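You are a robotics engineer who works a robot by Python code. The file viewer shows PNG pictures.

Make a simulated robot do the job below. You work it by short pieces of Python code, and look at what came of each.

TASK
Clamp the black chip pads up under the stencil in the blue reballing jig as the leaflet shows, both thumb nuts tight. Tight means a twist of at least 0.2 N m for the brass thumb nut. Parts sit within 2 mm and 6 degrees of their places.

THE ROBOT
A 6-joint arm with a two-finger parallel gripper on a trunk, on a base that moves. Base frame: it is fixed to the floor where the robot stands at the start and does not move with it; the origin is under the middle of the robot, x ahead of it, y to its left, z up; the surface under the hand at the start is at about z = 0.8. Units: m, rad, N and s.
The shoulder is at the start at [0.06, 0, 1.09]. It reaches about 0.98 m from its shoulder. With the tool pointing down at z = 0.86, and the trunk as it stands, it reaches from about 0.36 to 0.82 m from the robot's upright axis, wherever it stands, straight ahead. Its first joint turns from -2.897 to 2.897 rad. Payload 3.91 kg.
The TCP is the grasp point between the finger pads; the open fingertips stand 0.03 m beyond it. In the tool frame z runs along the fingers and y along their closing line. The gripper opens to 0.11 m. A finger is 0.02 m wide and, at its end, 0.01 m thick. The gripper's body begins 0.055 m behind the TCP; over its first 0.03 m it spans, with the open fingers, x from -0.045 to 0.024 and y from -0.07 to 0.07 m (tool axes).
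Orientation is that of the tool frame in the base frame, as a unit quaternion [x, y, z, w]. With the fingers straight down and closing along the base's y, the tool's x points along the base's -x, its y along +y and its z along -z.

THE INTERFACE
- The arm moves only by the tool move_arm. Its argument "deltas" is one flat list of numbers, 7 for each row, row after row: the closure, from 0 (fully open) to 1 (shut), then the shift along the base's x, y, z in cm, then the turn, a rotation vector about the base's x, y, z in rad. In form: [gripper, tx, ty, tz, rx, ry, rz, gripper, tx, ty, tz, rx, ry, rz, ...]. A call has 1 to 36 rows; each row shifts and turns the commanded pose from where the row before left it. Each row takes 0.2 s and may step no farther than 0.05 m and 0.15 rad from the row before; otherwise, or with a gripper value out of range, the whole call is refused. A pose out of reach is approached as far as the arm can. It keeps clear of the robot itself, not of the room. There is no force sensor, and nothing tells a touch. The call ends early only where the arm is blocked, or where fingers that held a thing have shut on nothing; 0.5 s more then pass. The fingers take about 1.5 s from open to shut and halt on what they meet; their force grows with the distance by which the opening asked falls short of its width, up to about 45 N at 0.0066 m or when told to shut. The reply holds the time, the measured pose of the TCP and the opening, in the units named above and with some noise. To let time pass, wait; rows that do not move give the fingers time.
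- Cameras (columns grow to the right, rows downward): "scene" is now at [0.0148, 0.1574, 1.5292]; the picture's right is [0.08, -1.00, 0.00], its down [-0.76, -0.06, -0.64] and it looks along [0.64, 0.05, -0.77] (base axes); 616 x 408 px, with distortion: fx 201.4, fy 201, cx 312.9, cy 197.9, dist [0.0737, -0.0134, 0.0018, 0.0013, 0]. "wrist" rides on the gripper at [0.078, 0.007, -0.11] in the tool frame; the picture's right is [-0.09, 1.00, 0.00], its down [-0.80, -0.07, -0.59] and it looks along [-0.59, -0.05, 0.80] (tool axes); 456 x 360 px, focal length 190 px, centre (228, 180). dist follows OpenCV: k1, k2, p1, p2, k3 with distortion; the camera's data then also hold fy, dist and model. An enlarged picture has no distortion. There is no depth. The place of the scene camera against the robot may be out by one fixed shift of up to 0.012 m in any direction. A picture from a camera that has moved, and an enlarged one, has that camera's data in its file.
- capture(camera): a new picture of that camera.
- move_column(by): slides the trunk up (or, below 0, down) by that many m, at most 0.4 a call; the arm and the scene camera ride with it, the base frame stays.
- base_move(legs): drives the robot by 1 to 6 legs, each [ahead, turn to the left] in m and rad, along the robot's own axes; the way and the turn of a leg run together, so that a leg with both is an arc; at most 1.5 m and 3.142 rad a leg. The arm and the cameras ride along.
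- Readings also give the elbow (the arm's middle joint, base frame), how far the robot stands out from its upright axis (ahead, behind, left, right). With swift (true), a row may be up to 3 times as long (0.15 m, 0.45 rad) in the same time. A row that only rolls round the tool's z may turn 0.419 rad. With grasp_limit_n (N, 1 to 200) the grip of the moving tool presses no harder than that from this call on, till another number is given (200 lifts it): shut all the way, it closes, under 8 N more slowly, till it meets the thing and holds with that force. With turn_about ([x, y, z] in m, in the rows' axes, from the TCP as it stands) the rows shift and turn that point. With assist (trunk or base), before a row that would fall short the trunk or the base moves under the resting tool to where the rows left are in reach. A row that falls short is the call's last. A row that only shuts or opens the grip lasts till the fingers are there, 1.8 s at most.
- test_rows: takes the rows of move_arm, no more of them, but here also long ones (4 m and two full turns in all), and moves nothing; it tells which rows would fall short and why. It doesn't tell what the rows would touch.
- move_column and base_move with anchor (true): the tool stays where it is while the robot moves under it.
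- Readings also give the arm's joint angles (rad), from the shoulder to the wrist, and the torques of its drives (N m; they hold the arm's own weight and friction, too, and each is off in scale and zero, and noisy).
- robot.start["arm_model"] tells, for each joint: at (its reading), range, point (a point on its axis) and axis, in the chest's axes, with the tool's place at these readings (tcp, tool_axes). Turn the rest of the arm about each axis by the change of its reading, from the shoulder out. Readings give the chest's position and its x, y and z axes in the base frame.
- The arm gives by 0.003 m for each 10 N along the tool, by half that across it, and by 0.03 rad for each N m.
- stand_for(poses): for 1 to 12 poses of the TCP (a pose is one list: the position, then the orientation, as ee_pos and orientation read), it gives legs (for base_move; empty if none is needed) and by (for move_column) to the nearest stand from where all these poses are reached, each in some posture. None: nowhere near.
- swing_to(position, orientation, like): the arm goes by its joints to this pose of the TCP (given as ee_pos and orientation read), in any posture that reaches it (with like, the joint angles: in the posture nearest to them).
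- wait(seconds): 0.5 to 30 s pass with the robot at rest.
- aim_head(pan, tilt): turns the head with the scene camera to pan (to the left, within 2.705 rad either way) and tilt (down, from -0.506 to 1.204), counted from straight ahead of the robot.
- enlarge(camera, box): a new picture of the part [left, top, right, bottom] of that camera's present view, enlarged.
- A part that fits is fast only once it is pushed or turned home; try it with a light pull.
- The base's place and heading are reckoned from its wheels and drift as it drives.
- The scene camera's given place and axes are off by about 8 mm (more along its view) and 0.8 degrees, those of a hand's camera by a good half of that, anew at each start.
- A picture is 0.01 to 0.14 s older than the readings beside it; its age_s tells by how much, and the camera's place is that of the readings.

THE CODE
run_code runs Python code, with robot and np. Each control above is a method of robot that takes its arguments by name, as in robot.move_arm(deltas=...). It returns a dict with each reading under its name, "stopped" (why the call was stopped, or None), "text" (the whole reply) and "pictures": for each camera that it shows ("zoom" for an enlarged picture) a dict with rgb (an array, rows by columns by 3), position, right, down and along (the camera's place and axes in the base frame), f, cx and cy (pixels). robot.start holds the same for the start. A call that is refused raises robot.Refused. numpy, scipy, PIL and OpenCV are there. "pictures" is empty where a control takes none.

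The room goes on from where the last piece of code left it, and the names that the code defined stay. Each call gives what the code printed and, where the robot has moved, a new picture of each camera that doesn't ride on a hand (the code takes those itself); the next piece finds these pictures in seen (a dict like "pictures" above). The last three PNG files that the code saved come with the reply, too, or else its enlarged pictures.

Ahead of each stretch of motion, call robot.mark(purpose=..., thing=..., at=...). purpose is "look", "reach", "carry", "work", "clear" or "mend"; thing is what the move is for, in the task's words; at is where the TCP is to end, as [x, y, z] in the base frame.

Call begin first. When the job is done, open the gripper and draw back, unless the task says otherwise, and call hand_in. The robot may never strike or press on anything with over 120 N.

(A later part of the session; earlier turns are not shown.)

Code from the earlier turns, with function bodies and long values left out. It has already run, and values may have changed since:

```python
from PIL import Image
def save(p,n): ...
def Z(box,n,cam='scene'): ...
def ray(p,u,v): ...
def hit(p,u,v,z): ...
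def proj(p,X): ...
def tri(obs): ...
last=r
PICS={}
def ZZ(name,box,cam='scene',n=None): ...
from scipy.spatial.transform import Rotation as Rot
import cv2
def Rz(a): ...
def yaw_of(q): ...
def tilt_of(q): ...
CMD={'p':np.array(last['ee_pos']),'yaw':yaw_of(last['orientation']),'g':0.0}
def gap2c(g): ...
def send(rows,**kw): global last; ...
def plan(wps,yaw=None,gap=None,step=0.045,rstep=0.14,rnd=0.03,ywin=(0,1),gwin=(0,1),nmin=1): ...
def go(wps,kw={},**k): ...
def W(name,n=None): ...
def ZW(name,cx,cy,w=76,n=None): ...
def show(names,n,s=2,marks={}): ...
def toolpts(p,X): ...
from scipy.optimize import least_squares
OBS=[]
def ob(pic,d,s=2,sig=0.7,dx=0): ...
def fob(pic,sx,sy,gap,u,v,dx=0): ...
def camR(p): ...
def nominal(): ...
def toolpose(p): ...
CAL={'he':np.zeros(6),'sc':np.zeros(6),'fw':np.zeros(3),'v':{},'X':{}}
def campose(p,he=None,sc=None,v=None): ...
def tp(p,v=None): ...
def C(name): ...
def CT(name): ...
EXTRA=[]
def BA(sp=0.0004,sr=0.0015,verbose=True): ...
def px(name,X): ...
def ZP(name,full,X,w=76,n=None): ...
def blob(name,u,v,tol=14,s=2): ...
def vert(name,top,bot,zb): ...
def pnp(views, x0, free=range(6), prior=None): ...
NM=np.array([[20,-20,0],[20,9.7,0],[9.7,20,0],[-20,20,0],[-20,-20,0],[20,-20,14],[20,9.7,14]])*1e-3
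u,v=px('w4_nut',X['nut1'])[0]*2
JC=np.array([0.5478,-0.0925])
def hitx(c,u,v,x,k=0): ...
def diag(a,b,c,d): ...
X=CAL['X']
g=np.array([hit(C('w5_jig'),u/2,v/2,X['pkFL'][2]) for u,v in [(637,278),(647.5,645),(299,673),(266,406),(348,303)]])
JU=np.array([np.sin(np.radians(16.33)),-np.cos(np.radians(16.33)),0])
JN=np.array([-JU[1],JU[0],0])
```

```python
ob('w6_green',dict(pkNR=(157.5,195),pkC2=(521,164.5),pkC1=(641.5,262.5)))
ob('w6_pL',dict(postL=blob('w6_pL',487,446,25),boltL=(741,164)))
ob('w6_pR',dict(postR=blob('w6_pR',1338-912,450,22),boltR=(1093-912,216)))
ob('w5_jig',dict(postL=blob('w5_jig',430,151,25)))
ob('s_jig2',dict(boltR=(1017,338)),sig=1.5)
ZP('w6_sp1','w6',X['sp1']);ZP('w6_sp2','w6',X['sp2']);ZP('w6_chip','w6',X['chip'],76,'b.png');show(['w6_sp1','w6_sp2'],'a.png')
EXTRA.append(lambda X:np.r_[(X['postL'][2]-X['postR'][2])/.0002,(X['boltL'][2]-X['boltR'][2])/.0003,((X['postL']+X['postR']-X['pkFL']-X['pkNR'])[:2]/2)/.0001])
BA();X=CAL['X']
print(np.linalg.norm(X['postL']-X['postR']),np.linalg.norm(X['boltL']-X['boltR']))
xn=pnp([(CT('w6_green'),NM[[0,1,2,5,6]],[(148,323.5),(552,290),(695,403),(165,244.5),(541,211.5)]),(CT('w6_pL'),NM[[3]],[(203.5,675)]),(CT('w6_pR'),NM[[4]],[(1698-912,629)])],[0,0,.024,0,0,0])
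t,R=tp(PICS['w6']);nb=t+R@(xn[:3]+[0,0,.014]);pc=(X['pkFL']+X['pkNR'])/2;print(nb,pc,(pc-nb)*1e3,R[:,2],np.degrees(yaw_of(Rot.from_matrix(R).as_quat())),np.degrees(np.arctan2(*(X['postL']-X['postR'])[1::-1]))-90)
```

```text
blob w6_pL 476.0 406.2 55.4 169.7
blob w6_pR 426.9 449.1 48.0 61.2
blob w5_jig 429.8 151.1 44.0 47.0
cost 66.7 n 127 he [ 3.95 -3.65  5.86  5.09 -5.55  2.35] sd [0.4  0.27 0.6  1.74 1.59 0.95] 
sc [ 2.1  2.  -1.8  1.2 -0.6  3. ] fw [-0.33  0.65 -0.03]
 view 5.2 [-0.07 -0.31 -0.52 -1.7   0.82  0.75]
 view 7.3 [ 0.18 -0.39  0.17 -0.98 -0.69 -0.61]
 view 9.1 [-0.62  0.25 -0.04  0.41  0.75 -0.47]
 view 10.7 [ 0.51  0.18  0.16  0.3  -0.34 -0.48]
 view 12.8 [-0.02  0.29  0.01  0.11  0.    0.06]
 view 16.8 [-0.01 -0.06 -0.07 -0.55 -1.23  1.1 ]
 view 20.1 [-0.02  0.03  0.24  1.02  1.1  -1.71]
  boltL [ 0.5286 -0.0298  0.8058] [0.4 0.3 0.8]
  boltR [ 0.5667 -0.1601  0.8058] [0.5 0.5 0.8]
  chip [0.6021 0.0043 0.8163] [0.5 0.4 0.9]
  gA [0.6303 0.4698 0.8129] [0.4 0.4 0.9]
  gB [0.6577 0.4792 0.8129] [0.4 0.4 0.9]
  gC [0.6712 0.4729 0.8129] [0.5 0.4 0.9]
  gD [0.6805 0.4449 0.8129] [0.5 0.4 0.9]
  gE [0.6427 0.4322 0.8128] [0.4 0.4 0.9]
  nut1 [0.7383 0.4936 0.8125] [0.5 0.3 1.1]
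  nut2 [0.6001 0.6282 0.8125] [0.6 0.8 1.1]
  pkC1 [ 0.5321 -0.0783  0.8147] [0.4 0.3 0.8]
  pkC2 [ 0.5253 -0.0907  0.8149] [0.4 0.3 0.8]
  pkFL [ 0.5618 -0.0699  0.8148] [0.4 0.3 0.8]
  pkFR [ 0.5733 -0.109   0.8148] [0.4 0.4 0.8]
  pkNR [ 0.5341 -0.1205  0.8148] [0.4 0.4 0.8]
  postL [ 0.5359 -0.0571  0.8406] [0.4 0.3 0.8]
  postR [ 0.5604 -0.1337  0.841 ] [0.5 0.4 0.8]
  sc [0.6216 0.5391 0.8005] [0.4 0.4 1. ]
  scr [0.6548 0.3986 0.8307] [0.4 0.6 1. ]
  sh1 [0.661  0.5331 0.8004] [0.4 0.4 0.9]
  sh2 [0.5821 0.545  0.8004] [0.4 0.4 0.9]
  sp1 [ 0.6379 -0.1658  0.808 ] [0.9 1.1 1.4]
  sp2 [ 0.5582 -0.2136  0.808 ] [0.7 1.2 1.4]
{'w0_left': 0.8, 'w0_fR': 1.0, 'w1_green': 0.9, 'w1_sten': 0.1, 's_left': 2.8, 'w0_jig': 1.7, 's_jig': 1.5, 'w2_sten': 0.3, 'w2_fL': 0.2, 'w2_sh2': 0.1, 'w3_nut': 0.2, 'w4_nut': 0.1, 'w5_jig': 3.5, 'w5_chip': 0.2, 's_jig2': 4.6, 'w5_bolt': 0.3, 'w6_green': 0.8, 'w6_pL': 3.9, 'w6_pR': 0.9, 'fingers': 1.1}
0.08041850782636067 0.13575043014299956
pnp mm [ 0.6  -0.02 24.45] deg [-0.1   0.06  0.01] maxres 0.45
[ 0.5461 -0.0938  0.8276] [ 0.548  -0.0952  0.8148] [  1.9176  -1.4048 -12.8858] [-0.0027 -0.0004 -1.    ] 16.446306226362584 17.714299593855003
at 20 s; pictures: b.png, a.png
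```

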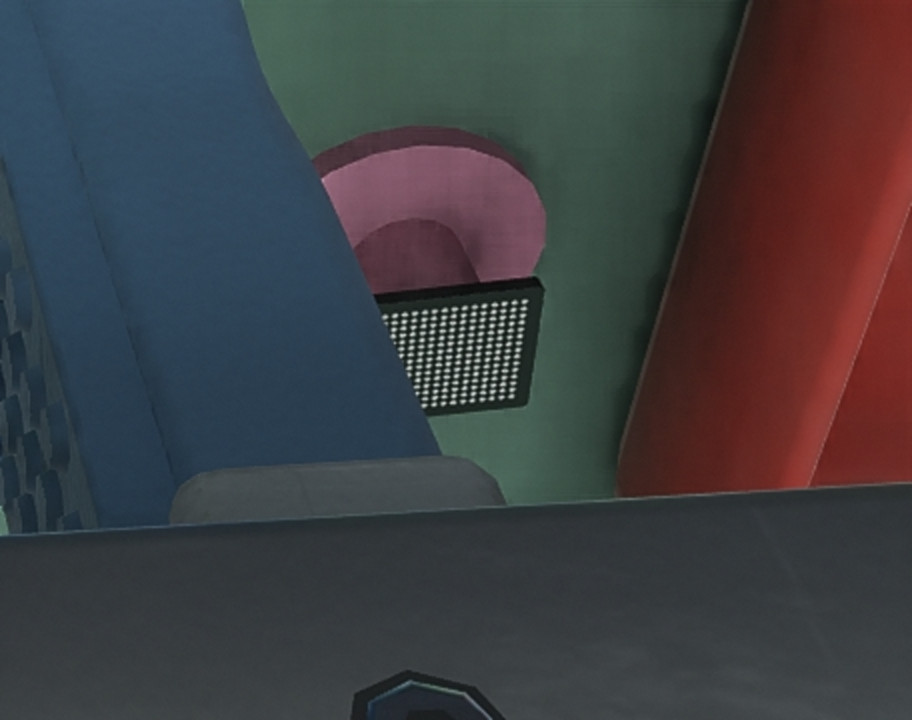

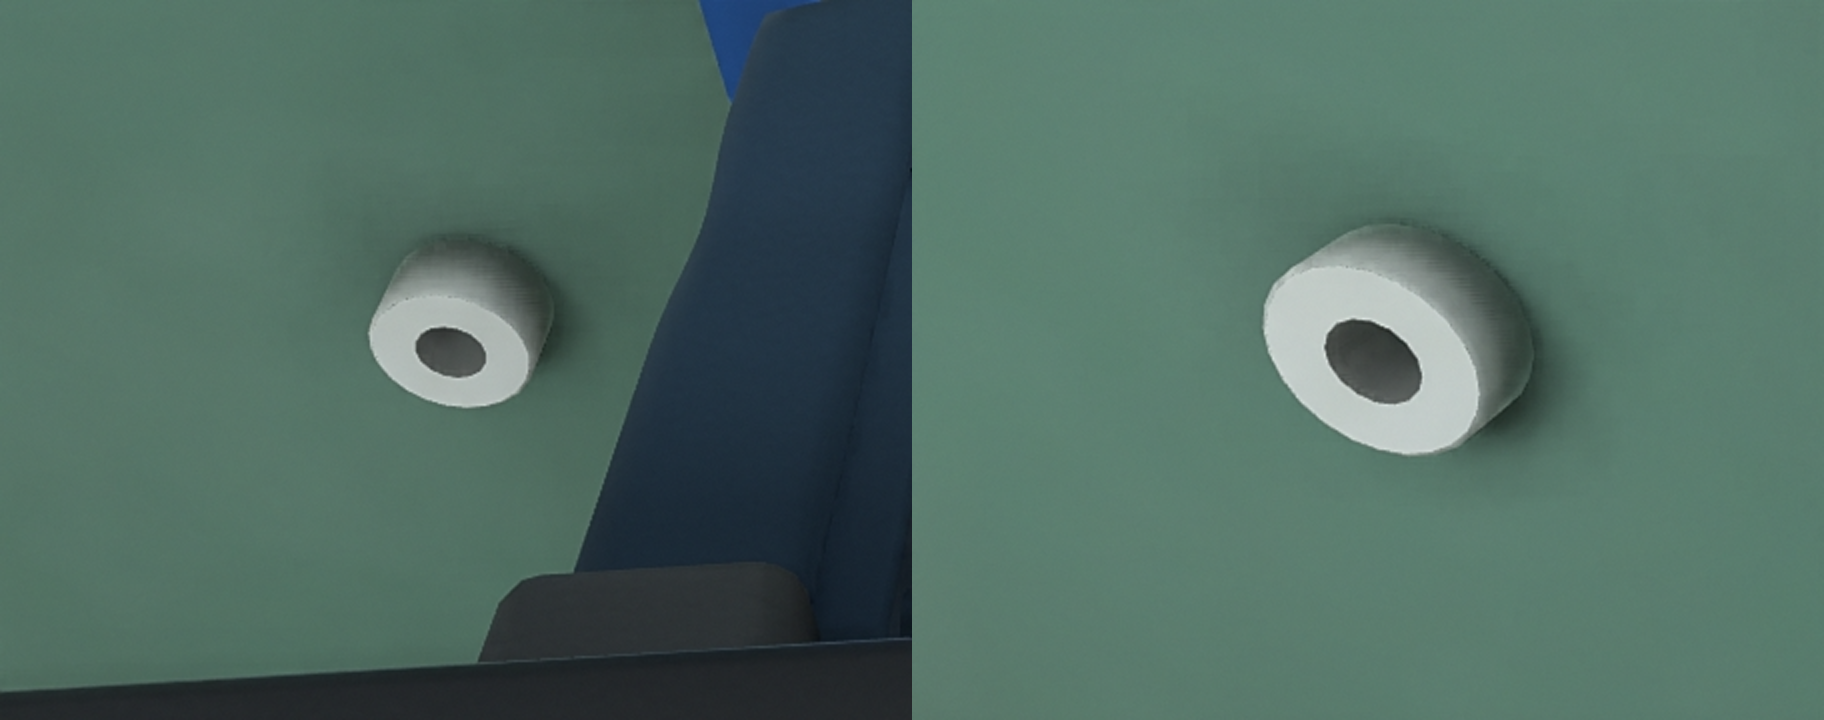

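```python
ob('w6_pL',dict(postL=(487,445.5)))
ob('w6_sp1',dict(sp1=(451,352)));ob('w6_sp2',dict(sp2=(1373.5-912,361.5)))
ob('w5_chip',dict(cNL=(371,359),cFL=(520,331),cFR=(507,509),cNR=(364,535)));ob('w6_chip',dict(cNL=(525,301.5),cFL=(512,397)))
BA();X=CAL['X']
print(np.linalg.norm(X['postL']-X['postR']),np.linalg.norm(X['boltL']-X['boltR']))
xn=pnp([(CT('w6_green'),NM[[0,1,2,5,6]],[(148,323.5),(552,290),(695,403),(165,244.5),(541,211.5)]),(CT('w6_pL'),NM[[3]],[(203.5,675)]),(CT('w6_pR'),NM[[4]],[(1698-912,629)])],[0,0,.024,0,0,0])
def yawR(R): return np.degrees(yaw_of(Rot.from_matrix(R).as_quat()))
t,R=tp(PICS['w6']);nb=t+R@(xn[:3]+[0,0,.014]);pc=(X['pkFL']+X['pkNR'])/2;print(nb,pc,(pc-nb)*1e3,R[:,2],yawR(R),np.degrees(np.arctan2(*(X['postL']-X['postR'])[1::-1]))-90)
```

```text
cost 37.0 n 133 he [ 4.16 -3.34  5.88  3.79 -7.23  1.51] sd [0.39 0.25 0.59 1.72 1.43 0.92] 
sc [ 5.6  2.7  0.8 -3.8 -0.1  3.5] fw [-0.31  0.67 -0.02]
 view 5.2 [-0.11 -0.25 -0.46 -0.29  1.59  0.9 ]
 view 7.3 [ 0.27 -0.22  0.18 -0.46 -0.88 -0.63]
 view 9.1 [-0.58  0.19 -0.04  0.34  0.71 -0.39]
 view 10.7 [ 0.52  0.09  0.16  0.24 -0.34 -0.5 ]
 view 12.8 [-0.03  0.16 -0.    0.05  0.01  0.07]
 view 16.8 [ 0.16 -0.   -0.01 -0.44 -0.39  0.56]
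 view 20.1 [-0.25  0.03  0.14 -0.14 -0.38 -0.27]
  boltL [ 0.5285 -0.03    0.8056] [0.4 0.3 0.8]
  boltR [ 0.5668 -0.1603  0.8056] [0.5 0.4 0.8]
  cFL [0.6056 0.0123 0.8165] [0.5 0.4 0.9]
  cNL [0.5938 0.008  0.8163] [0.4 0.4 0.9]
  chip [0.6019 0.0042 0.8164] [0.4 0.3 0.9]
  gA [0.6303 0.4698 0.813 ] [0.4 0.4 0.9]
  gB [0.6577 0.4792 0.8129] [0.4 0.4 0.9]
  gC [0.6712 0.4728 0.813 ] [0.5 0.4 0.9]
  gD [0.6805 0.4448 0.813 ] [0.4 0.4 0.9]
  gE [0.6427 0.4322 0.8129] [0.4 0.4 0.9]
  nut1 [0.7383 0.4935 0.8124] [0.5 0.3 1.1]
  nut2 [0.6003 0.6283 0.8124] [0.6 0.8 1.1]
  pkC1 [ 0.5319 -0.0784  0.8149] [0.4 0.3 0.8]
  pkC2 [ 0.5251 -0.0908  0.8151] [0.4 0.3 0.8]
  pkFL [ 0.5616 -0.0698  0.8151] [0.4 0.3 0.8]
  pkFR [ 0.5731 -0.109   0.8151] [0.4 0.4 0.8]
  pkNR [ 0.5338 -0.1204  0.8152] [0.4 0.4 0.8]
  postL [ 0.5364 -0.0566  0.8428] [0.3 0.3 0.7]
  postR [ 0.5591 -0.1335  0.8428] [0.4 0.4 0.7]
  sc [0.6216 0.539  0.8006] [0.4 0.4 0.9]
  scr [0.6548 0.3985 0.8309] [0.4 0.6 1. ]
  sh1 [0.661  0.533  0.8006] [0.4 0.4 0.9]
  sh2 [0.5822 0.5449 0.8005] [0.4 0.4 0.9]
  sp1 [ 0.6378 -0.1662  0.808 ] [0.7 0.5 0.9]
  sp2 [ 0.5583 -0.2137  0.8081] [0.5 0.7 1. ]
{'w0_left': 0.8, 'w0_fR': 1.1, 'w1_green': 0.8, 'w1_sten': 0.1, 's_left': 2.7, 'w0_jig': 2.1, 's_jig': 1.9, 'w2_sten': 0.2, 'w2_fL': 0.2, 'w2_sh2': 0.1, 'w3_nut': 0.2, 'w4_nut': 0.0, 'w5_jig': 0.4, 'w5_chip': 0.1, 's_jig2': 1.0, 'w5_bolt': 0.2, 'w6_green': 0.8, 'w6_pL': 0.4, 'w6_pR': 0.2, 'w6_sp1': 0.2, 'w6_sp2': 0.2, 'w6_chip': 0.1, 'fingers': 0.9}
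0.08010915597512408 0.1359178642117179
pnp mm [ 0.67  0.02 24.37] deg [ 0.01 -0.01  0.02] maxres 0.45
[ 0.5458 -0.0938  0.8276] [ 0.5477 -0.0951  0.8151] [  1.8862  -1.2712 -12.49  ] [-0.0012 -0.0016 -1.    ] 16.52892181100328 16.40280449961577
at 20 s; pictures: none, as the robot has not moved
```

```python
from scipy.ndimage import map_coordinates,gaussian_filter
from scipy.optimize import minimize
def circ(c,r,n=48,R=np.eye(3)):
    a=np.linspace(0,2*np.pi,n,endpoint=False);return np.array(c)+(np.c_[np.cos(a),np.sin(a),0*a]*r)@R.T
def grads(name,s=1.0):
    p=PICS[name]
    if 'G' not in p:
        im=np.sqrt(p['rgb'].astype(float))*16;p['G']=(gaussian_filter(im,(s,s,0),order=(0,1,0)),gaussian_filter(im,(s,s,0),order=(1,0,0)))
    return p['G']
def escore(name,uv,nn):
    gx,gy=grads(name);co=[uv[...,1].ravel()-.5,uv[...,0].ravel()-.5];nx=np.broadcast_to(nn[...,0],uv.shape[:-1]).ravel();ny=np.broadcast_to(nn[...,1],uv.shape[:-1]).ravel()
    g=sum((map_coordinates(gx[...,k],co,order=1)*nx+map_coordinates(gy[...,k],co,order=1)*ny)**2 for k in range(3))
    return (g**.25).reshape(uv.shape[:-1]).mean(-1)
MK={}
def findcirc(name,c,r,cam=None,rng=25,R=np.eye(3),quiet=False):
    cam=cam or C(name);uv=proj(cam,circ(c,r,R=R));c2=proj(cam,c)[0];tg=np.roll(uv,-1,0)-np.roll(uv,1,0);nn=np.c_[tg[:,1],-tg[:,0]];nn/=np.linalg.norm(nn,axis=1)[:,None]
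    g=np.arange(-rng,rng+1,1.);D=np.stack(np.meshgrid(g,g),-1).reshape(-1,2);s=escore(name,uv[None]+D[:,None],nn[None]);d=D[s.argmax()]
    f=lambda x:-escore(name,c2+(uv-c2)*(1+x[2]/20)+x[:2],nn)
    o=minimize(f,np.r_[d,0],method='Nelder-Mead',options=dict(initial_simplex=np.r_[d,0]+np.vstack([np.zeros(3),np.eye(3)*.6]),xatol=.02))
    MK.setdefault(name,[]).append(c2+o.x[:2]-.5)
    if not quiet: print('circ',name,np.round((c2+o.x[:2])*2,1),'shift',np.round(o.x[:2],1),'r',round(r*(1+o.x[2]/20)*1e3,2),'score',round(-o.fun,2))
    return tuple((c2+o.x[:2])*2)
def locate(t,sp=0.0006,sr=0.0015):
    L=[o for o in OBS if PICS[o[0]]['cam']=='wrist' and PICS[o[0]]['t']==t and o[1] in CAL['X']]
    def f(v):
        r=[v[:3]/sp,v[3:]/sr]
        for k,n,u,w,sg in L:
            p=PICS[k];tt,R=campose(p,v=v);Y=(CAL['X'][n]-tt)@R;r.append((Y[:2]/Y[2]*p['f']+[p['cx']-u,p['cy']-w])/sg*2)
        return np.concatenate(r)
    s=least_squares(f,np.zeros(6),x_scale=1e-3);CAL['v'][t]=s.x;print('locate',len(L),np.round(s.x*1e3,2),'maxres',np.abs(s.fun[6:]).max().round(2))
def posts(w,which=('postL','postR'),dz=.005):
    for k in which:
        n=w+'_'+k;ZP(n,w,CAL['X'][k]-[0,0,dz]);ob(n,{k:findcirc(n,CAL['X'][k],.002)})
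print(findcirc('w6_pL',X['postL'],.002),findcirc('w6_pR',X['postR'],.002),findcirc('w6_sp2',X['sp2'],.0033),findcirc('w6_sp2',X['sp2'],.0075),findcirc('w4_nut',X['nut1'],.0032),findcirc('w2_sh2',X['sh2'],.0033))
robot.mark(purpose='carry',thing='green insert',at=[0.548,-0.095,0.848])
r=go([CMD['p']+[.0019,-.0013,-.005],CMD['p']+[.0019,-.0013,-.0105]],yaw=16.2,step=.01)
W('w7');posts('w7');ZW('w7_green',235,150,90,'a.png');show(['w7_postL','w7_postR'],'b.png',marks=MK);locate(last['time_s'])
t,R=tp(PICS['w7']);nb=t+R@(xn[:3]+[0,0,.014]);print((pc-nb)*1e3,R[:,2],yawR(R))
```

```text
circ w6_pL [487.6 445.8] shift [0.3 0.6] r 2.03 score 5.75
circ w6_pR [427.1 450.1] shift [0.1 0.7] r 2.04 score 5.18
circ w6_sp2 [461.7 362.4] shift [0.3 0.5] r 3.37 score 7.41
circ w6_sp2 [461.1 362.2] shift [-0.   0.5] r 7.6 score 4.9
circ w4_nut [458.5 368.7] shift [0.1 0.7] r 3.29 score 6.86
circ w2_sh2 [202.2  90.8] shift [0.2 0.5] r 3.4 score 6.14
(np.float64(487.56343201233256), np.float64(445.7840989698949)) (np.float64(427.0601379036289), np.float64(450.14614900778145)) (np.float64(461.74572488710686), np.float64(362.3723752044387)) (np.float64(461.07663839989374), np.float64(362.1842069025318)) (np.float64(458.47824300067316), np.float64(368.7088536156355)) (np.float64(202.2497383940774), np.float64(90.75504289979233))
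t 21.1 stop None cmd [ 0.5501 -0.095   0.8545] 16.2 err mm [ 0.4 -1.2  1.4] dyaw 0.35 tilt [-0.0017 -0.0023] gap 0.0396 
   q [0.457, 0.588, 0.0, 2.238, -0.007, 0.316, -0.737] tau [0.34, -16.72, -0.68, -4.13, 0.13, 0.04, 0.13] chest z 1.0897
cam in tool (read) [ 0.0777  0.0088 -0.1102] [-0.5935 -0.0526  0.8031] [-0.0891  0.9961 -0.0005] (cmd) [ 0.0774  0.0073 -0.1118] [-0.592  -0.0504  0.8044] [-0.0829  0.9966  0.0014]
circ w7_postL [485.6 427.5] shift [ 5. 12.] r 2.02 score 5.44
circ w7_postR [454.3 426.9] shift [ 6.9 11.6] r 2.03 score 3.27
locate 2 [-1.26 -1.02 -0.49 -0.06  0.11 -0.12] maxres 0.14
[-0.7899  0.8133 -2.3027] [ 0.0002 -0.0017 -1.    ] 16.455487382083707
at 21 s; pictures: scene, a.png, b.png
```

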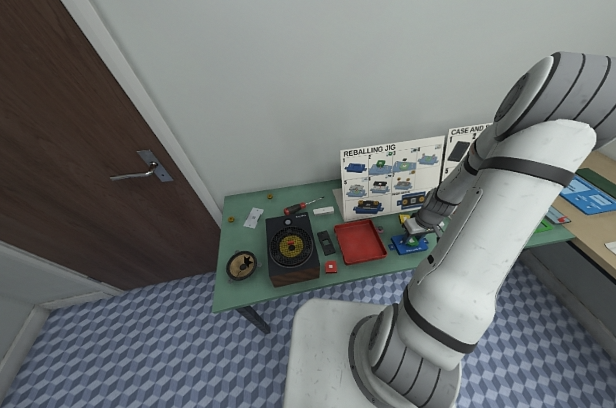

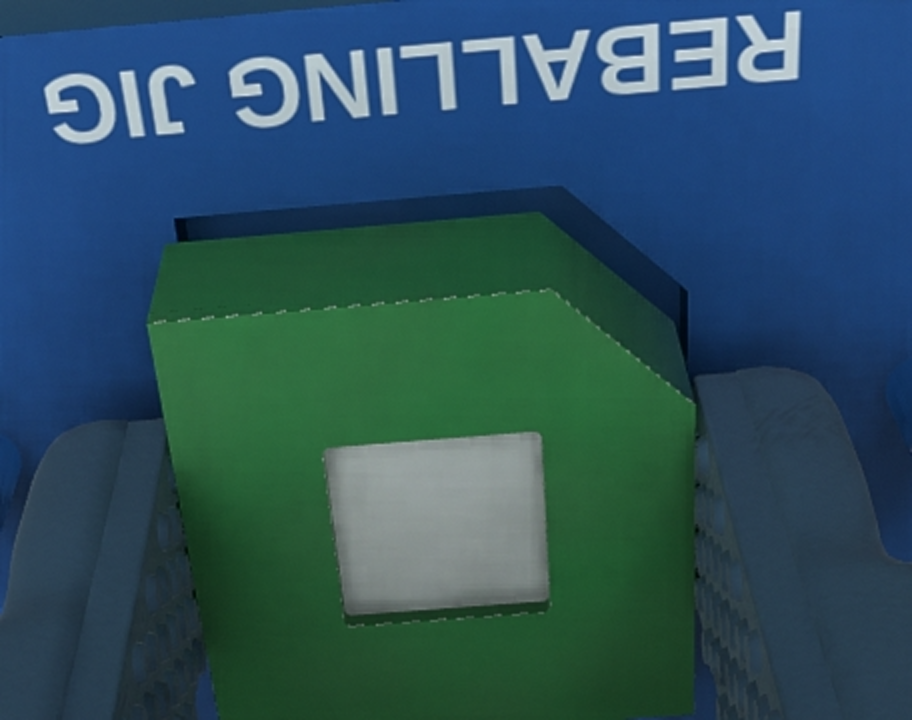

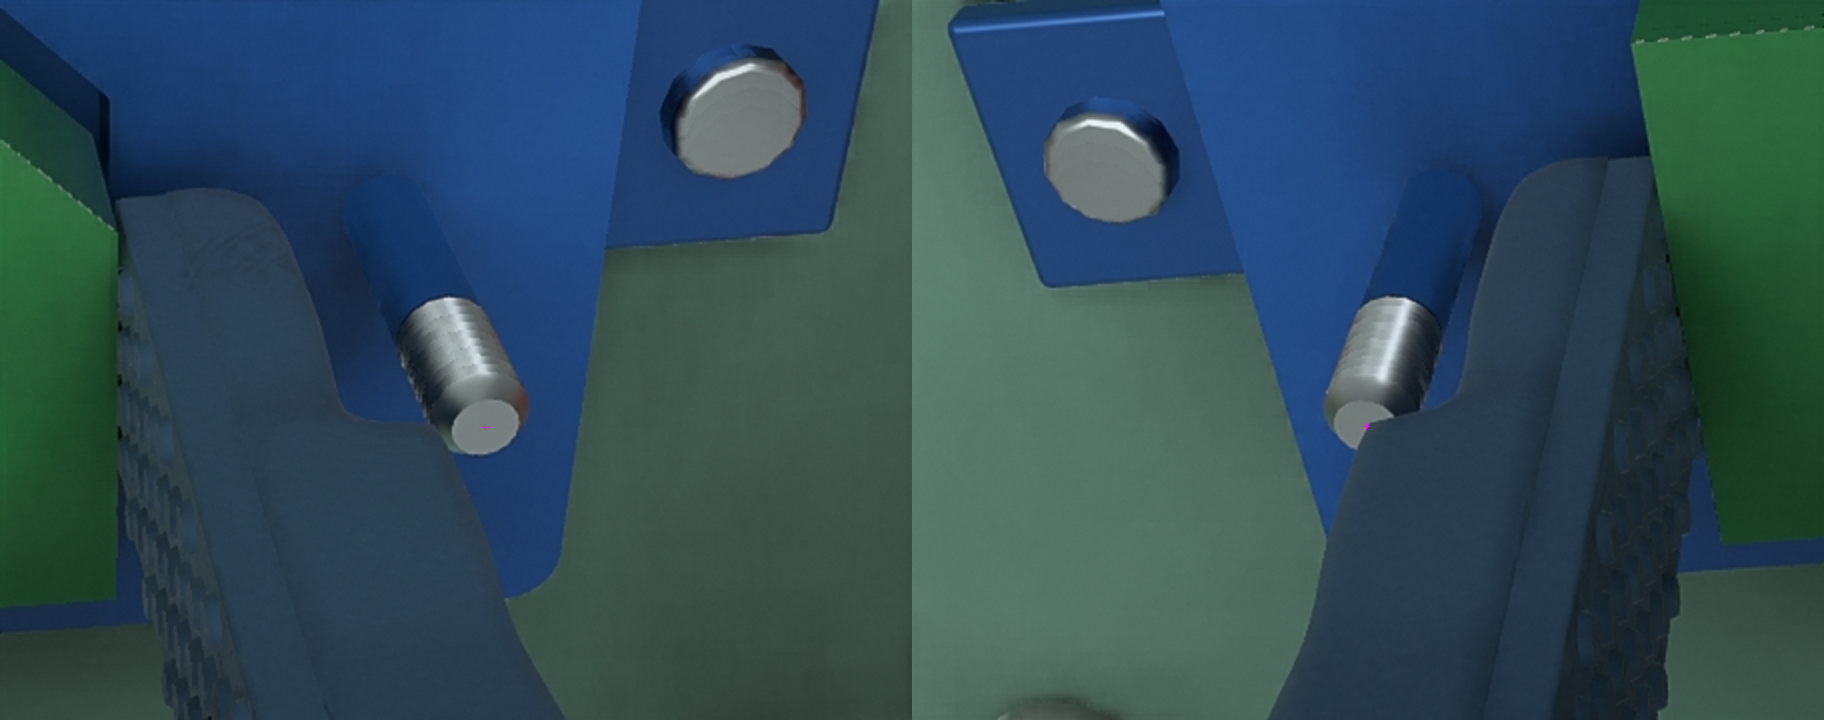

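```python
ob('w7_green',dict(pkNR=(174,218),pkC2=(561,186),pkC1=(688,291)));locate(last['time_s'])
t,R=tp(PICS['w7']);nb=t+R@(xn[:3]+[0,0,.014]);d=pc-nb;print(d*1e3,R[:,2],yawR(R))
r=go([CMD['p']+[d[0]*.9,d[1]*.9,-.0016]],step=.01,nmin=2)
W('w8');posts('w8',['postL']);ZW('w8_green',235,150,90,'a.png');locate(last['time_s'])
t,R=tp(PICS['w8']);nb=t+R@(xn[:3]+[0,0,.014]);print((pc-nb)*1e3,R[:,2],yawR(R))
```

```text
locate 5 [-1.23 -1.01 -0.52  0.21 -0.51  0.17] maxres 1.33
[-0.8405  0.7929 -2.2787] [ 0.0009 -0.0015 -1.    ] 16.47208680565816
t 21.8 stop None cmd [ 0.5493 -0.0943  0.8529] 16.2 err mm [-0.1 -0.3  2.2] dyaw 0.35 tilt [-0.0017 -0.0023] gap 0.0396 
   q [0.457, 0.592, 0.0, 2.241, -0.007, 0.309, -0.737] tau [-0.5, -16.64, -0.56, -4.01, 0.01, 0.01, 0.18] chest z 1.0897
cam in tool (read) [ 0.078   0.0064 -0.1078] [-0.5935 -0.0534  0.803 ] [-0.0891  0.996   0.0003] (cmd) [ 0.078   0.0059 -0.1102] [-0.592  -0.0511  0.8043] [-0.083   0.9965  0.0022]
circ w8_postL [455.9 411.9] shift [-10.1   3.6] r 1.97 score 4.41
locate 1 [-0.75  0.97  0.04  0.07  0.05  0.1 ] maxres 0.13
[-0.4448 -0.2589  0.3536] [ 0.0006 -0.0024 -1.    ] 16.461549174681362
at 22 s; pictures: scene, a.png
```

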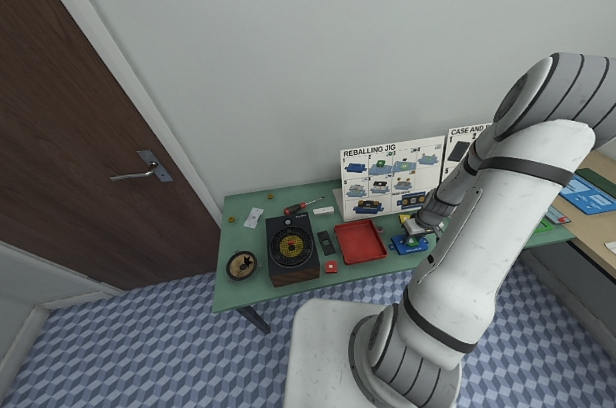

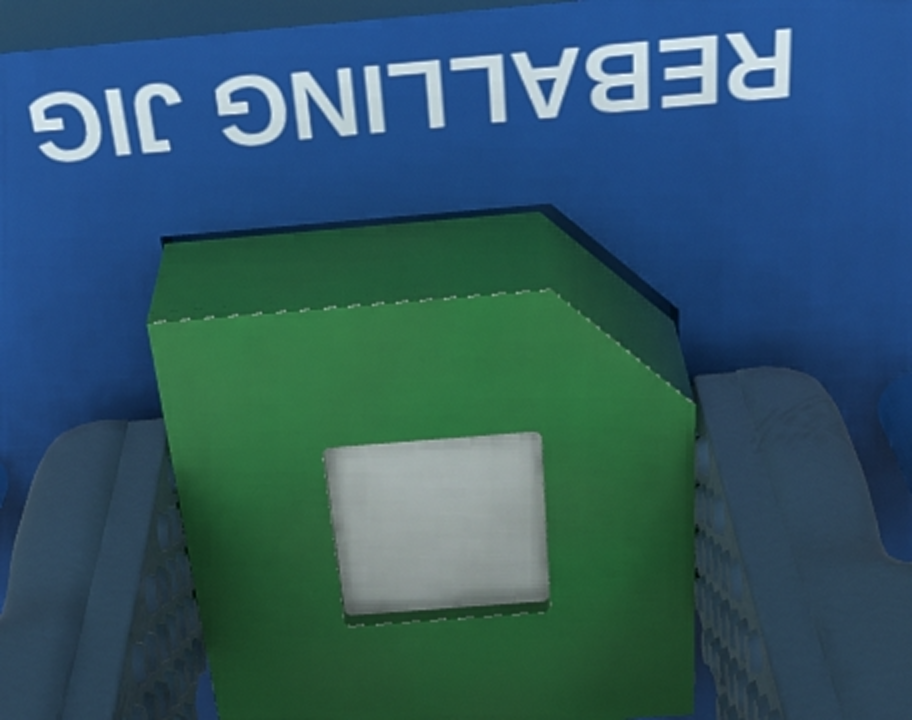

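```python
ob('w8_green',dict(pkNR=(161,237),pkC2=(550,204.5),pkC1=(679,311)));locate(last['time_s'],sp=.001)
t,R=tp(PICS['w8']);nb=t+R@(xn[:3]+[0,0,.014]);d=pc-nb;print(d*1e3,R[:,2],yawR(R))
if np.abs(d[:2]).max()<.0005:
    r=go([CMD['p']+[d[0]*.7,d[1]*.7,-.0005],CMD['p']+[d[0]*.7,d[1]*.7,d[2]-.0061]],step=.003,rnd=.0005)
    W('w9');ZW('w9_green',235,150,90,'a.png');ZZ('s9',[385,222,435,260],n='b.png')
```

```text
locate 4 [-1.17  0.65  0.64  0.33  1.42 -0.21] maxres 2.0
[ 0.0279  0.0432 -0.249 ] [-0.0008 -0.0021 -1.    ] 16.44330871160497
t 22.9 stop None cmd [ 0.5494 -0.0943  0.8466] 16.2 err mm [-1.2 -1.7  1.2] dyaw 0.35 tilt [-0.002  -0.0003] gap 0.0396 
   q [0.457, 0.607, 0.0, 2.239, -0.005, 0.295, -0.737] tau [-0.54, -16.87, -0.64, -3.7, -0.04, 0.03, 0.17] chest z 1.0897
cam in tool (read) [ 0.0763  0.0084 -0.1103] [-0.593  -0.0558  0.8033] [-0.0897  0.9959  0.003 ] (cmd) [ 0.0777  0.0066 -0.1117] [-0.5917 -0.0519  0.8045] [-0.0836  0.9964  0.0029]
at 23 s; pictures: scene, a.png, b.png
```

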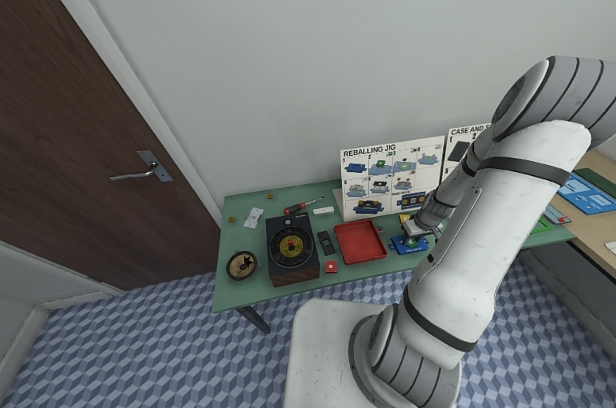

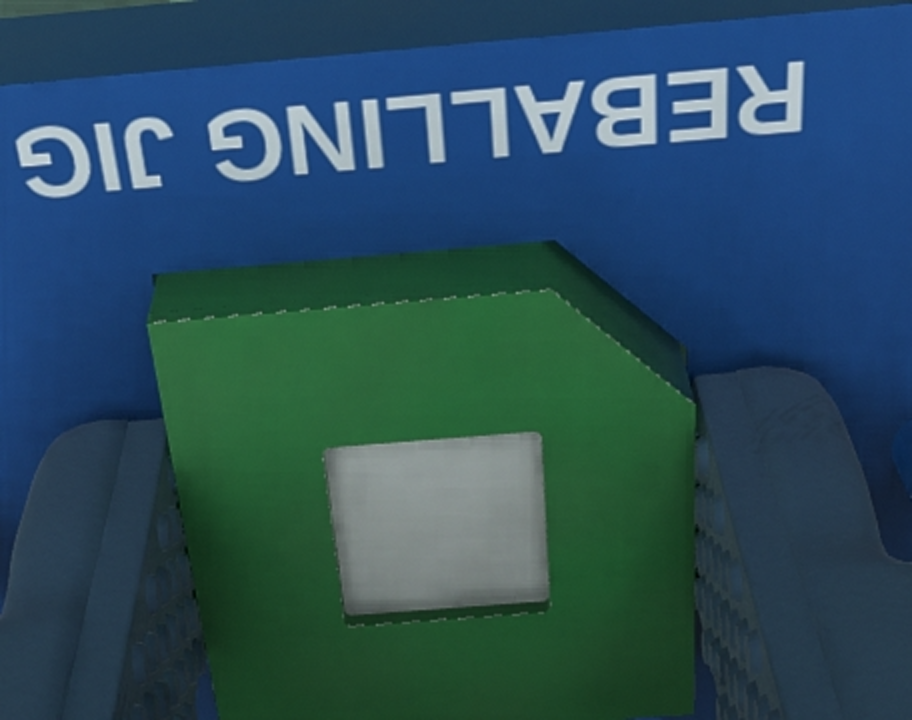

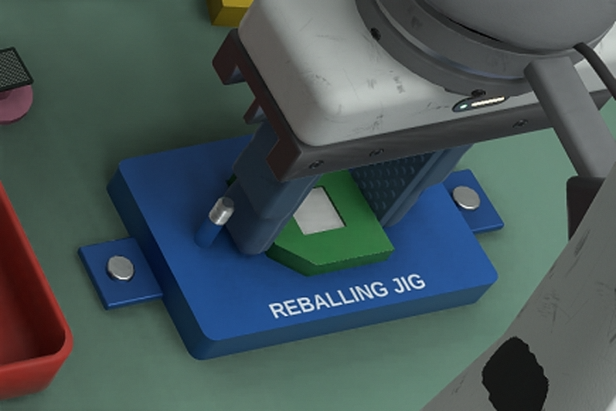

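```python
print('tray',[((hit(C('w5_chip'),u/2,v/2,z)-X['chip'])@-JU).round(4) for u,v,z in [(0,104,.825),(860,0,.825),(430,50,.8)]],[((hit(C('w6_chip'),u/2,v/2,.8)-X['chip'])@-JU).round(4) for u,v in [(620,470),(750,0)]])
robot.mark(purpose='work',thing='green insert',at=list(CMD['p']+[0,0,-.001]))
r=send([[1,0,0,-.1,0,0,0],[gap2c(.046),0,0,0,0,0,0]])
W('w10');ZW('w10_green',235,157,90,'a.png');ZP('w10_bL','w10',X['boltL']);ZP('w10_bR','w10',X['boltR']);ZP('w10_sp2','w10',X['sp2']);show(['w10_bL','w10_bR'],'b.png')
```

```text
tray [np.float64(0.0248), np.float64(0.0251), np.float64(0.0272)] [np.float64(0.0291), np.float64(0.0284)]
t 23.6 stop None cmd [ 0.5494 -0.0943  0.8456] 16.2 err mm [-1.5 -0.9  1.2] dyaw 0.35 tilt [-0.0017 -0.0023] gap 0.0458 
   q [0.457, 0.611, 0.0, 2.239, -0.007, 0.291, -0.737] tau [-0.29, -16.91, -0.42, -3.83, -0.04, 0.13, 0.18] chest z 1.0896
cam in tool (read) [ 0.0768  0.0074 -0.1094] [-0.5932 -0.052   0.8033] [-0.0897  0.996  -0.0018] (cmd) [ 0.0782  0.0066 -0.1108] [-0.5917 -0.0498  0.8046] [-0.0835  0.9966  0.0001]
at 24 s; pictures: scene, a.png, b.png
```

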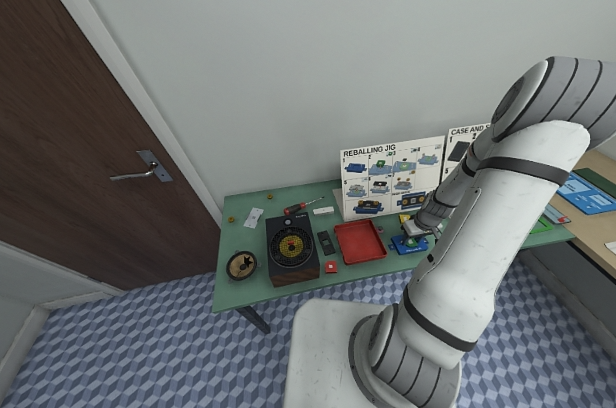

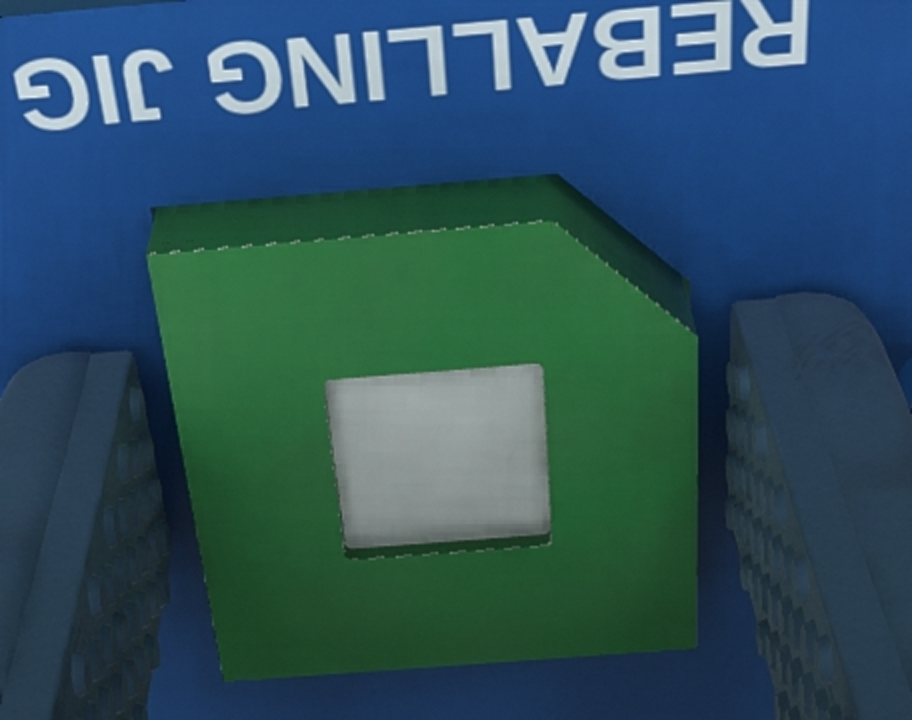

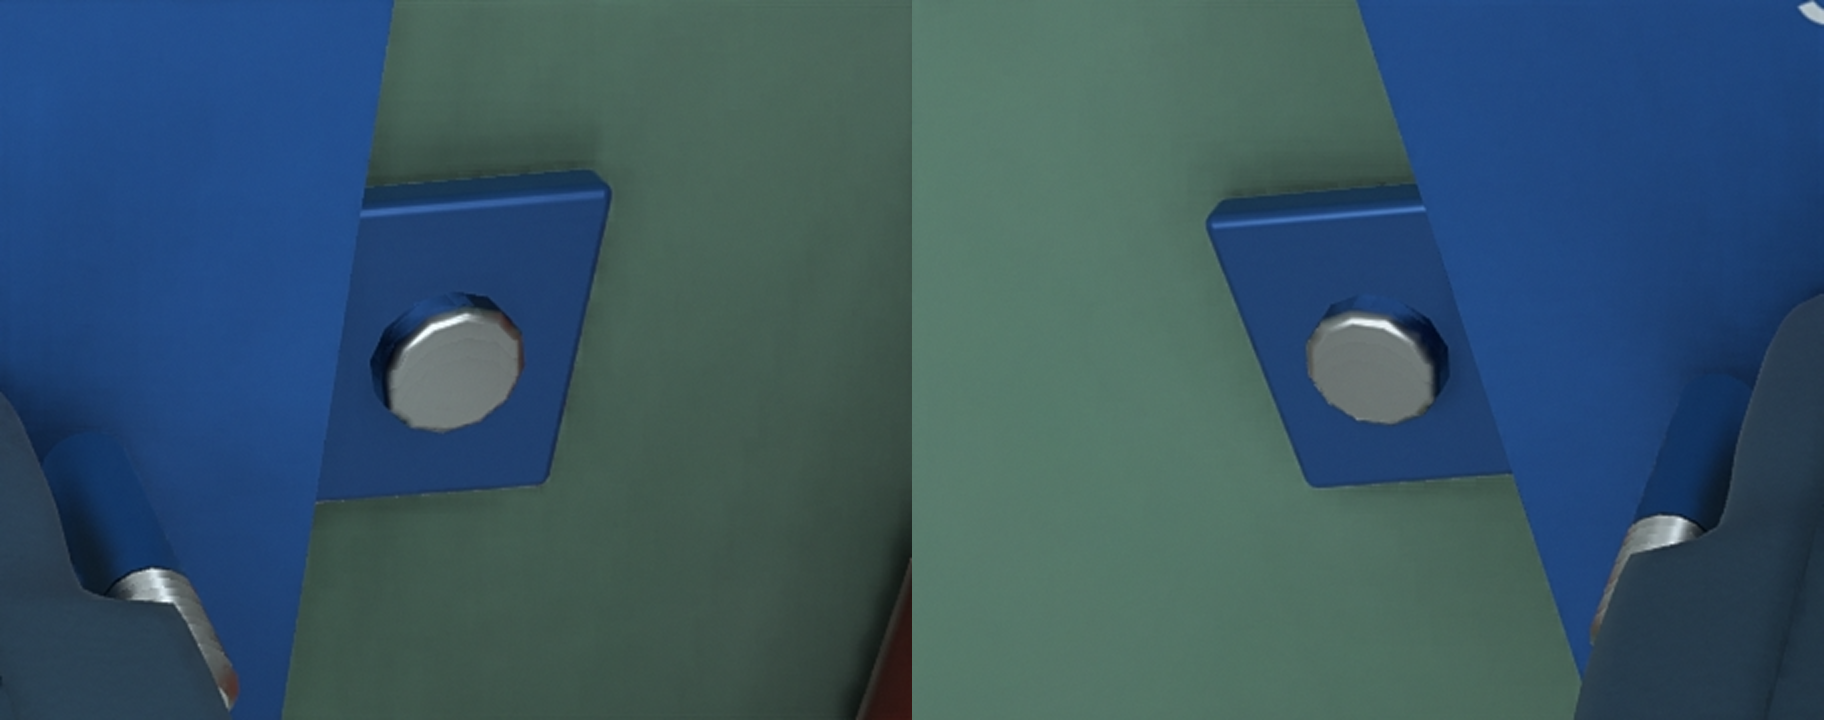

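```python
ob('w10_bL',dict(boltL=(454,370)));ob('w10_bR',dict(boltR=(1372.5-912,368)));ob('w10_sp2',dict(sp2=findcirc('w10_sp2',X['sp2'],.00337)))
ob('w10_green',dict(pkNR=(150,208),pkC2=(559,174),nA=(147.5,254.5),nB=(554,221),nC=(698,335),nD=(697,648.5),nE=(223.5,681.5),qA=(325,380),qB=(543,363.5),qC=(552,544),qD=(345,560)))
ob('w7_postL',dict(boltL=(739,119)));ob('w7_postR',dict(boltR=(1107.5-912,168)))
fob('w10_green',1,-1,.046,133,350);fob('w10_green',1,1,.046,731,301)
print('leaflet',[((hit(C('w5'),u/2,v/2,.8)-X['chip'])@JN).round(4) for u,v in [(722,20),(628,430)]])
OFF=np.array([-.001,-.0007,.0012])
ch=X['chip'].copy()
robot.mark(purpose='reach',thing='black chip',at=[ch[0],ch[1],ch[2]+.028])
tgt=np.array([ch[0],ch[1],ch[2]+.03+.014])-OFF
r=go([CMD['p']+[0,0,.05],[tgt[0],tgt[1],.896],tgt],yaw=-70,gap=.026,ywin=(.15,.85),gwin=(.2,1),rnd=.02)
W('w11','c.png');ZP('w11_chip','w11',ch,76,'a.png')
```

```text
circ w10_sp2 [466.2 370.1] shift [5.1 5.3] r 3.37 score 7.32
leaflet [np.float64(0.0646), np.float64(0.071)]
t 26.9 stop None cmd [0.6029 0.0049 0.8592] -70.0 err mm [-1.3 -0.7  0.6] dyaw -0.05 tilt [-0.0028 -0.0005] gap 0.0256 
   q [0.187, 0.6, 0.0, 2.182, -0.003, 0.365, 1.04] tau [-0.25, -17.68, -0.54, -3.75, 0.13, 0.02, 0.11] chest z 1.0897
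cam in tool (read) [ 0.0789  0.0085 -0.1098] [-0.5933 -0.0522  0.8034] [-0.0869  0.9962  0.0006] (cmd) [ 0.0786  0.0074 -0.1104] [-0.5928 -0.055   0.8035] [-0.0878  0.9961  0.0034]
at 27 s; pictures: scene, c.png, a.png
```

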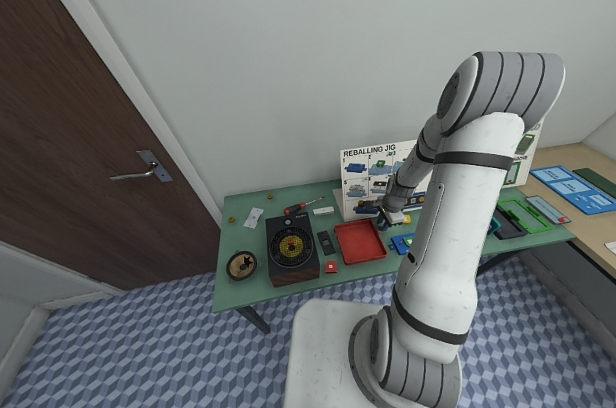

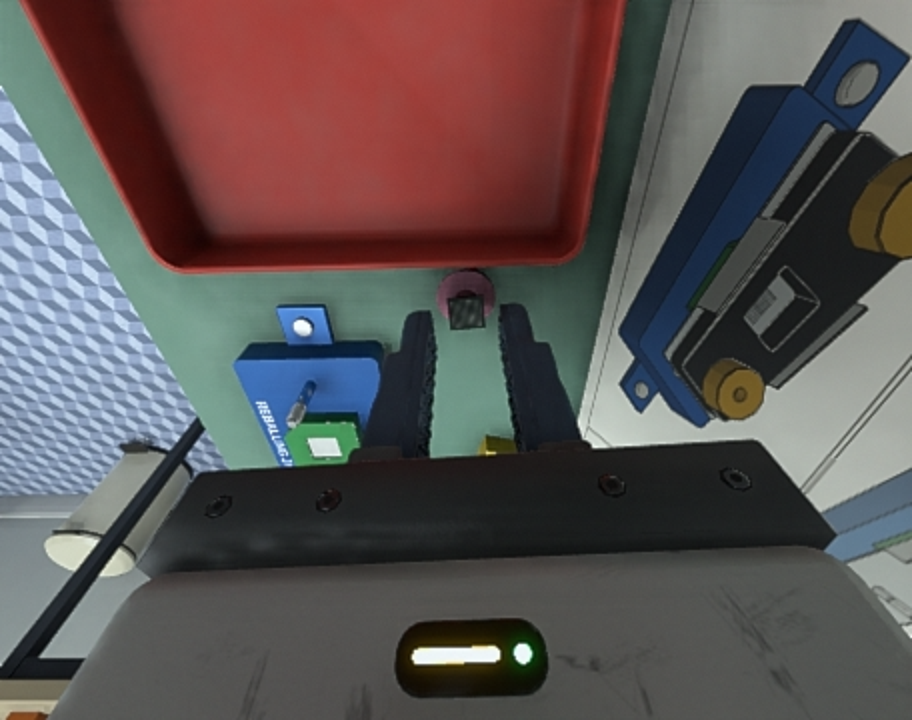

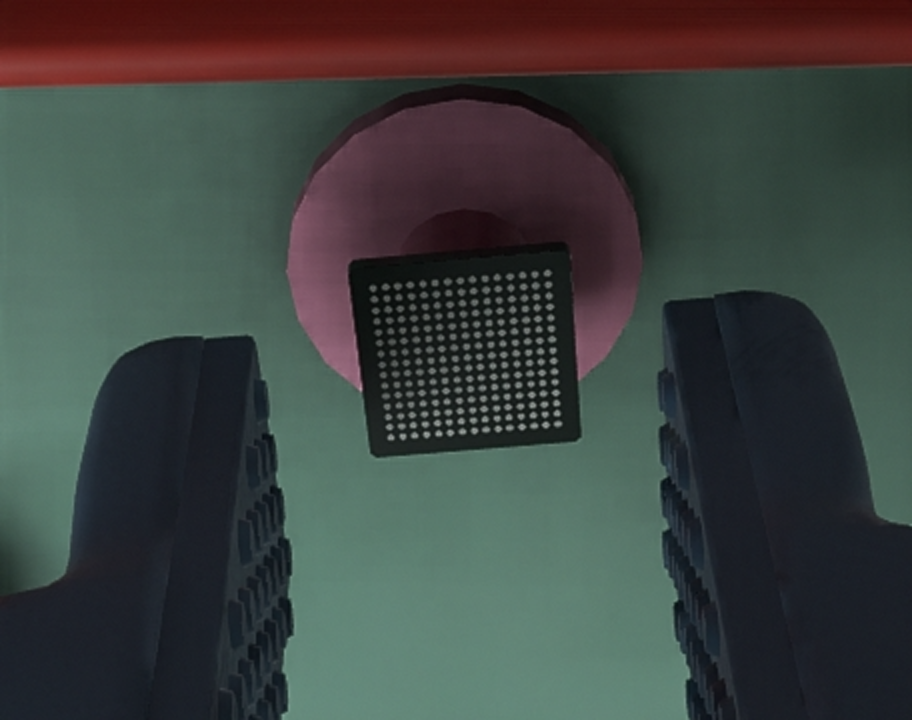

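```python
def dot(name,u,v,r=2.6):
    im=PICS[name]['rgb'].astype(float).mean(2);c=np.array([u,v])/2
    yy,xx=np.mgrid[:im.shape[0],:im.shape[1]]+.5
    for i in range(6):
        m=np.exp(-((xx-c[0])**2+(yy-c[1])**2)/(2*1.3**2));loc=im[m>.05];w=m*np.clip(im-loc.min(),0,None)**2;c=np.array([(w*xx).sum(),(w*yy).sum()])/w.sum()
    return tuple(np.round(c*2,2))
def dots(name,d,sig=.35):
    o={k:dot(name,*v) for k,v in d.items()};print(name,{k:np.array(v) for k,v in o.items()});ob(name,o,sig=sig);return o
dots('w11_chip',dict(cNL=(374,288),cFL=(547.5,273),cFR=(558.5,424.5),cNR=(391,438)))
dots('w5_chip',dict(cNL=(371,359),cFL=(520,331),cFR=(507,509),cNR=(364,535)))
ob('w11_chip',dict(chip=diag((374,288),(547.5,273),(558.5,424.5),(391,438))))
fob('w11_chip',1,-1,.0259,253.5,335);fob('w11_chip',1,1,.0259,664,301)
posts('w11',['postL']);ZP('w11_bL','w11',X['boltL']);ZP('w11_nest','w11',pc+[0,0,.008]);show(['w11_bL','w11_nest'],'a.png')
im=PICS['w11_chip']['rgb'][105:245,160:305].astype(float);im=np.clip((im/90)**.7*255,0,255).astype(np.uint8);Image.fromarray(cv2.resize(im,None,fx=6,fy=6,interpolation=cv2.INTER_CUBIC)).save('b.png')
```

```text
w11_chip {'cNL': array([373.09, 288.51]), 'cFL': array([547.55, 273.25]), 'cFR': array([558.06, 423.96]), 'cNR': array([390.98, 437.59])}
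w5_chip {'cNL': array([371.09, 360.48]), 'cFL': array([519.84, 331.71]), 'cFR': array([507.27, 508.33]), 'cNR': array([364.03, 535.24])}
circ w11_postL [442.8 408.5] shift [4.7 0.9] r 2.05 score 6.19
at 27 s; pictures: a.png, b.png
```

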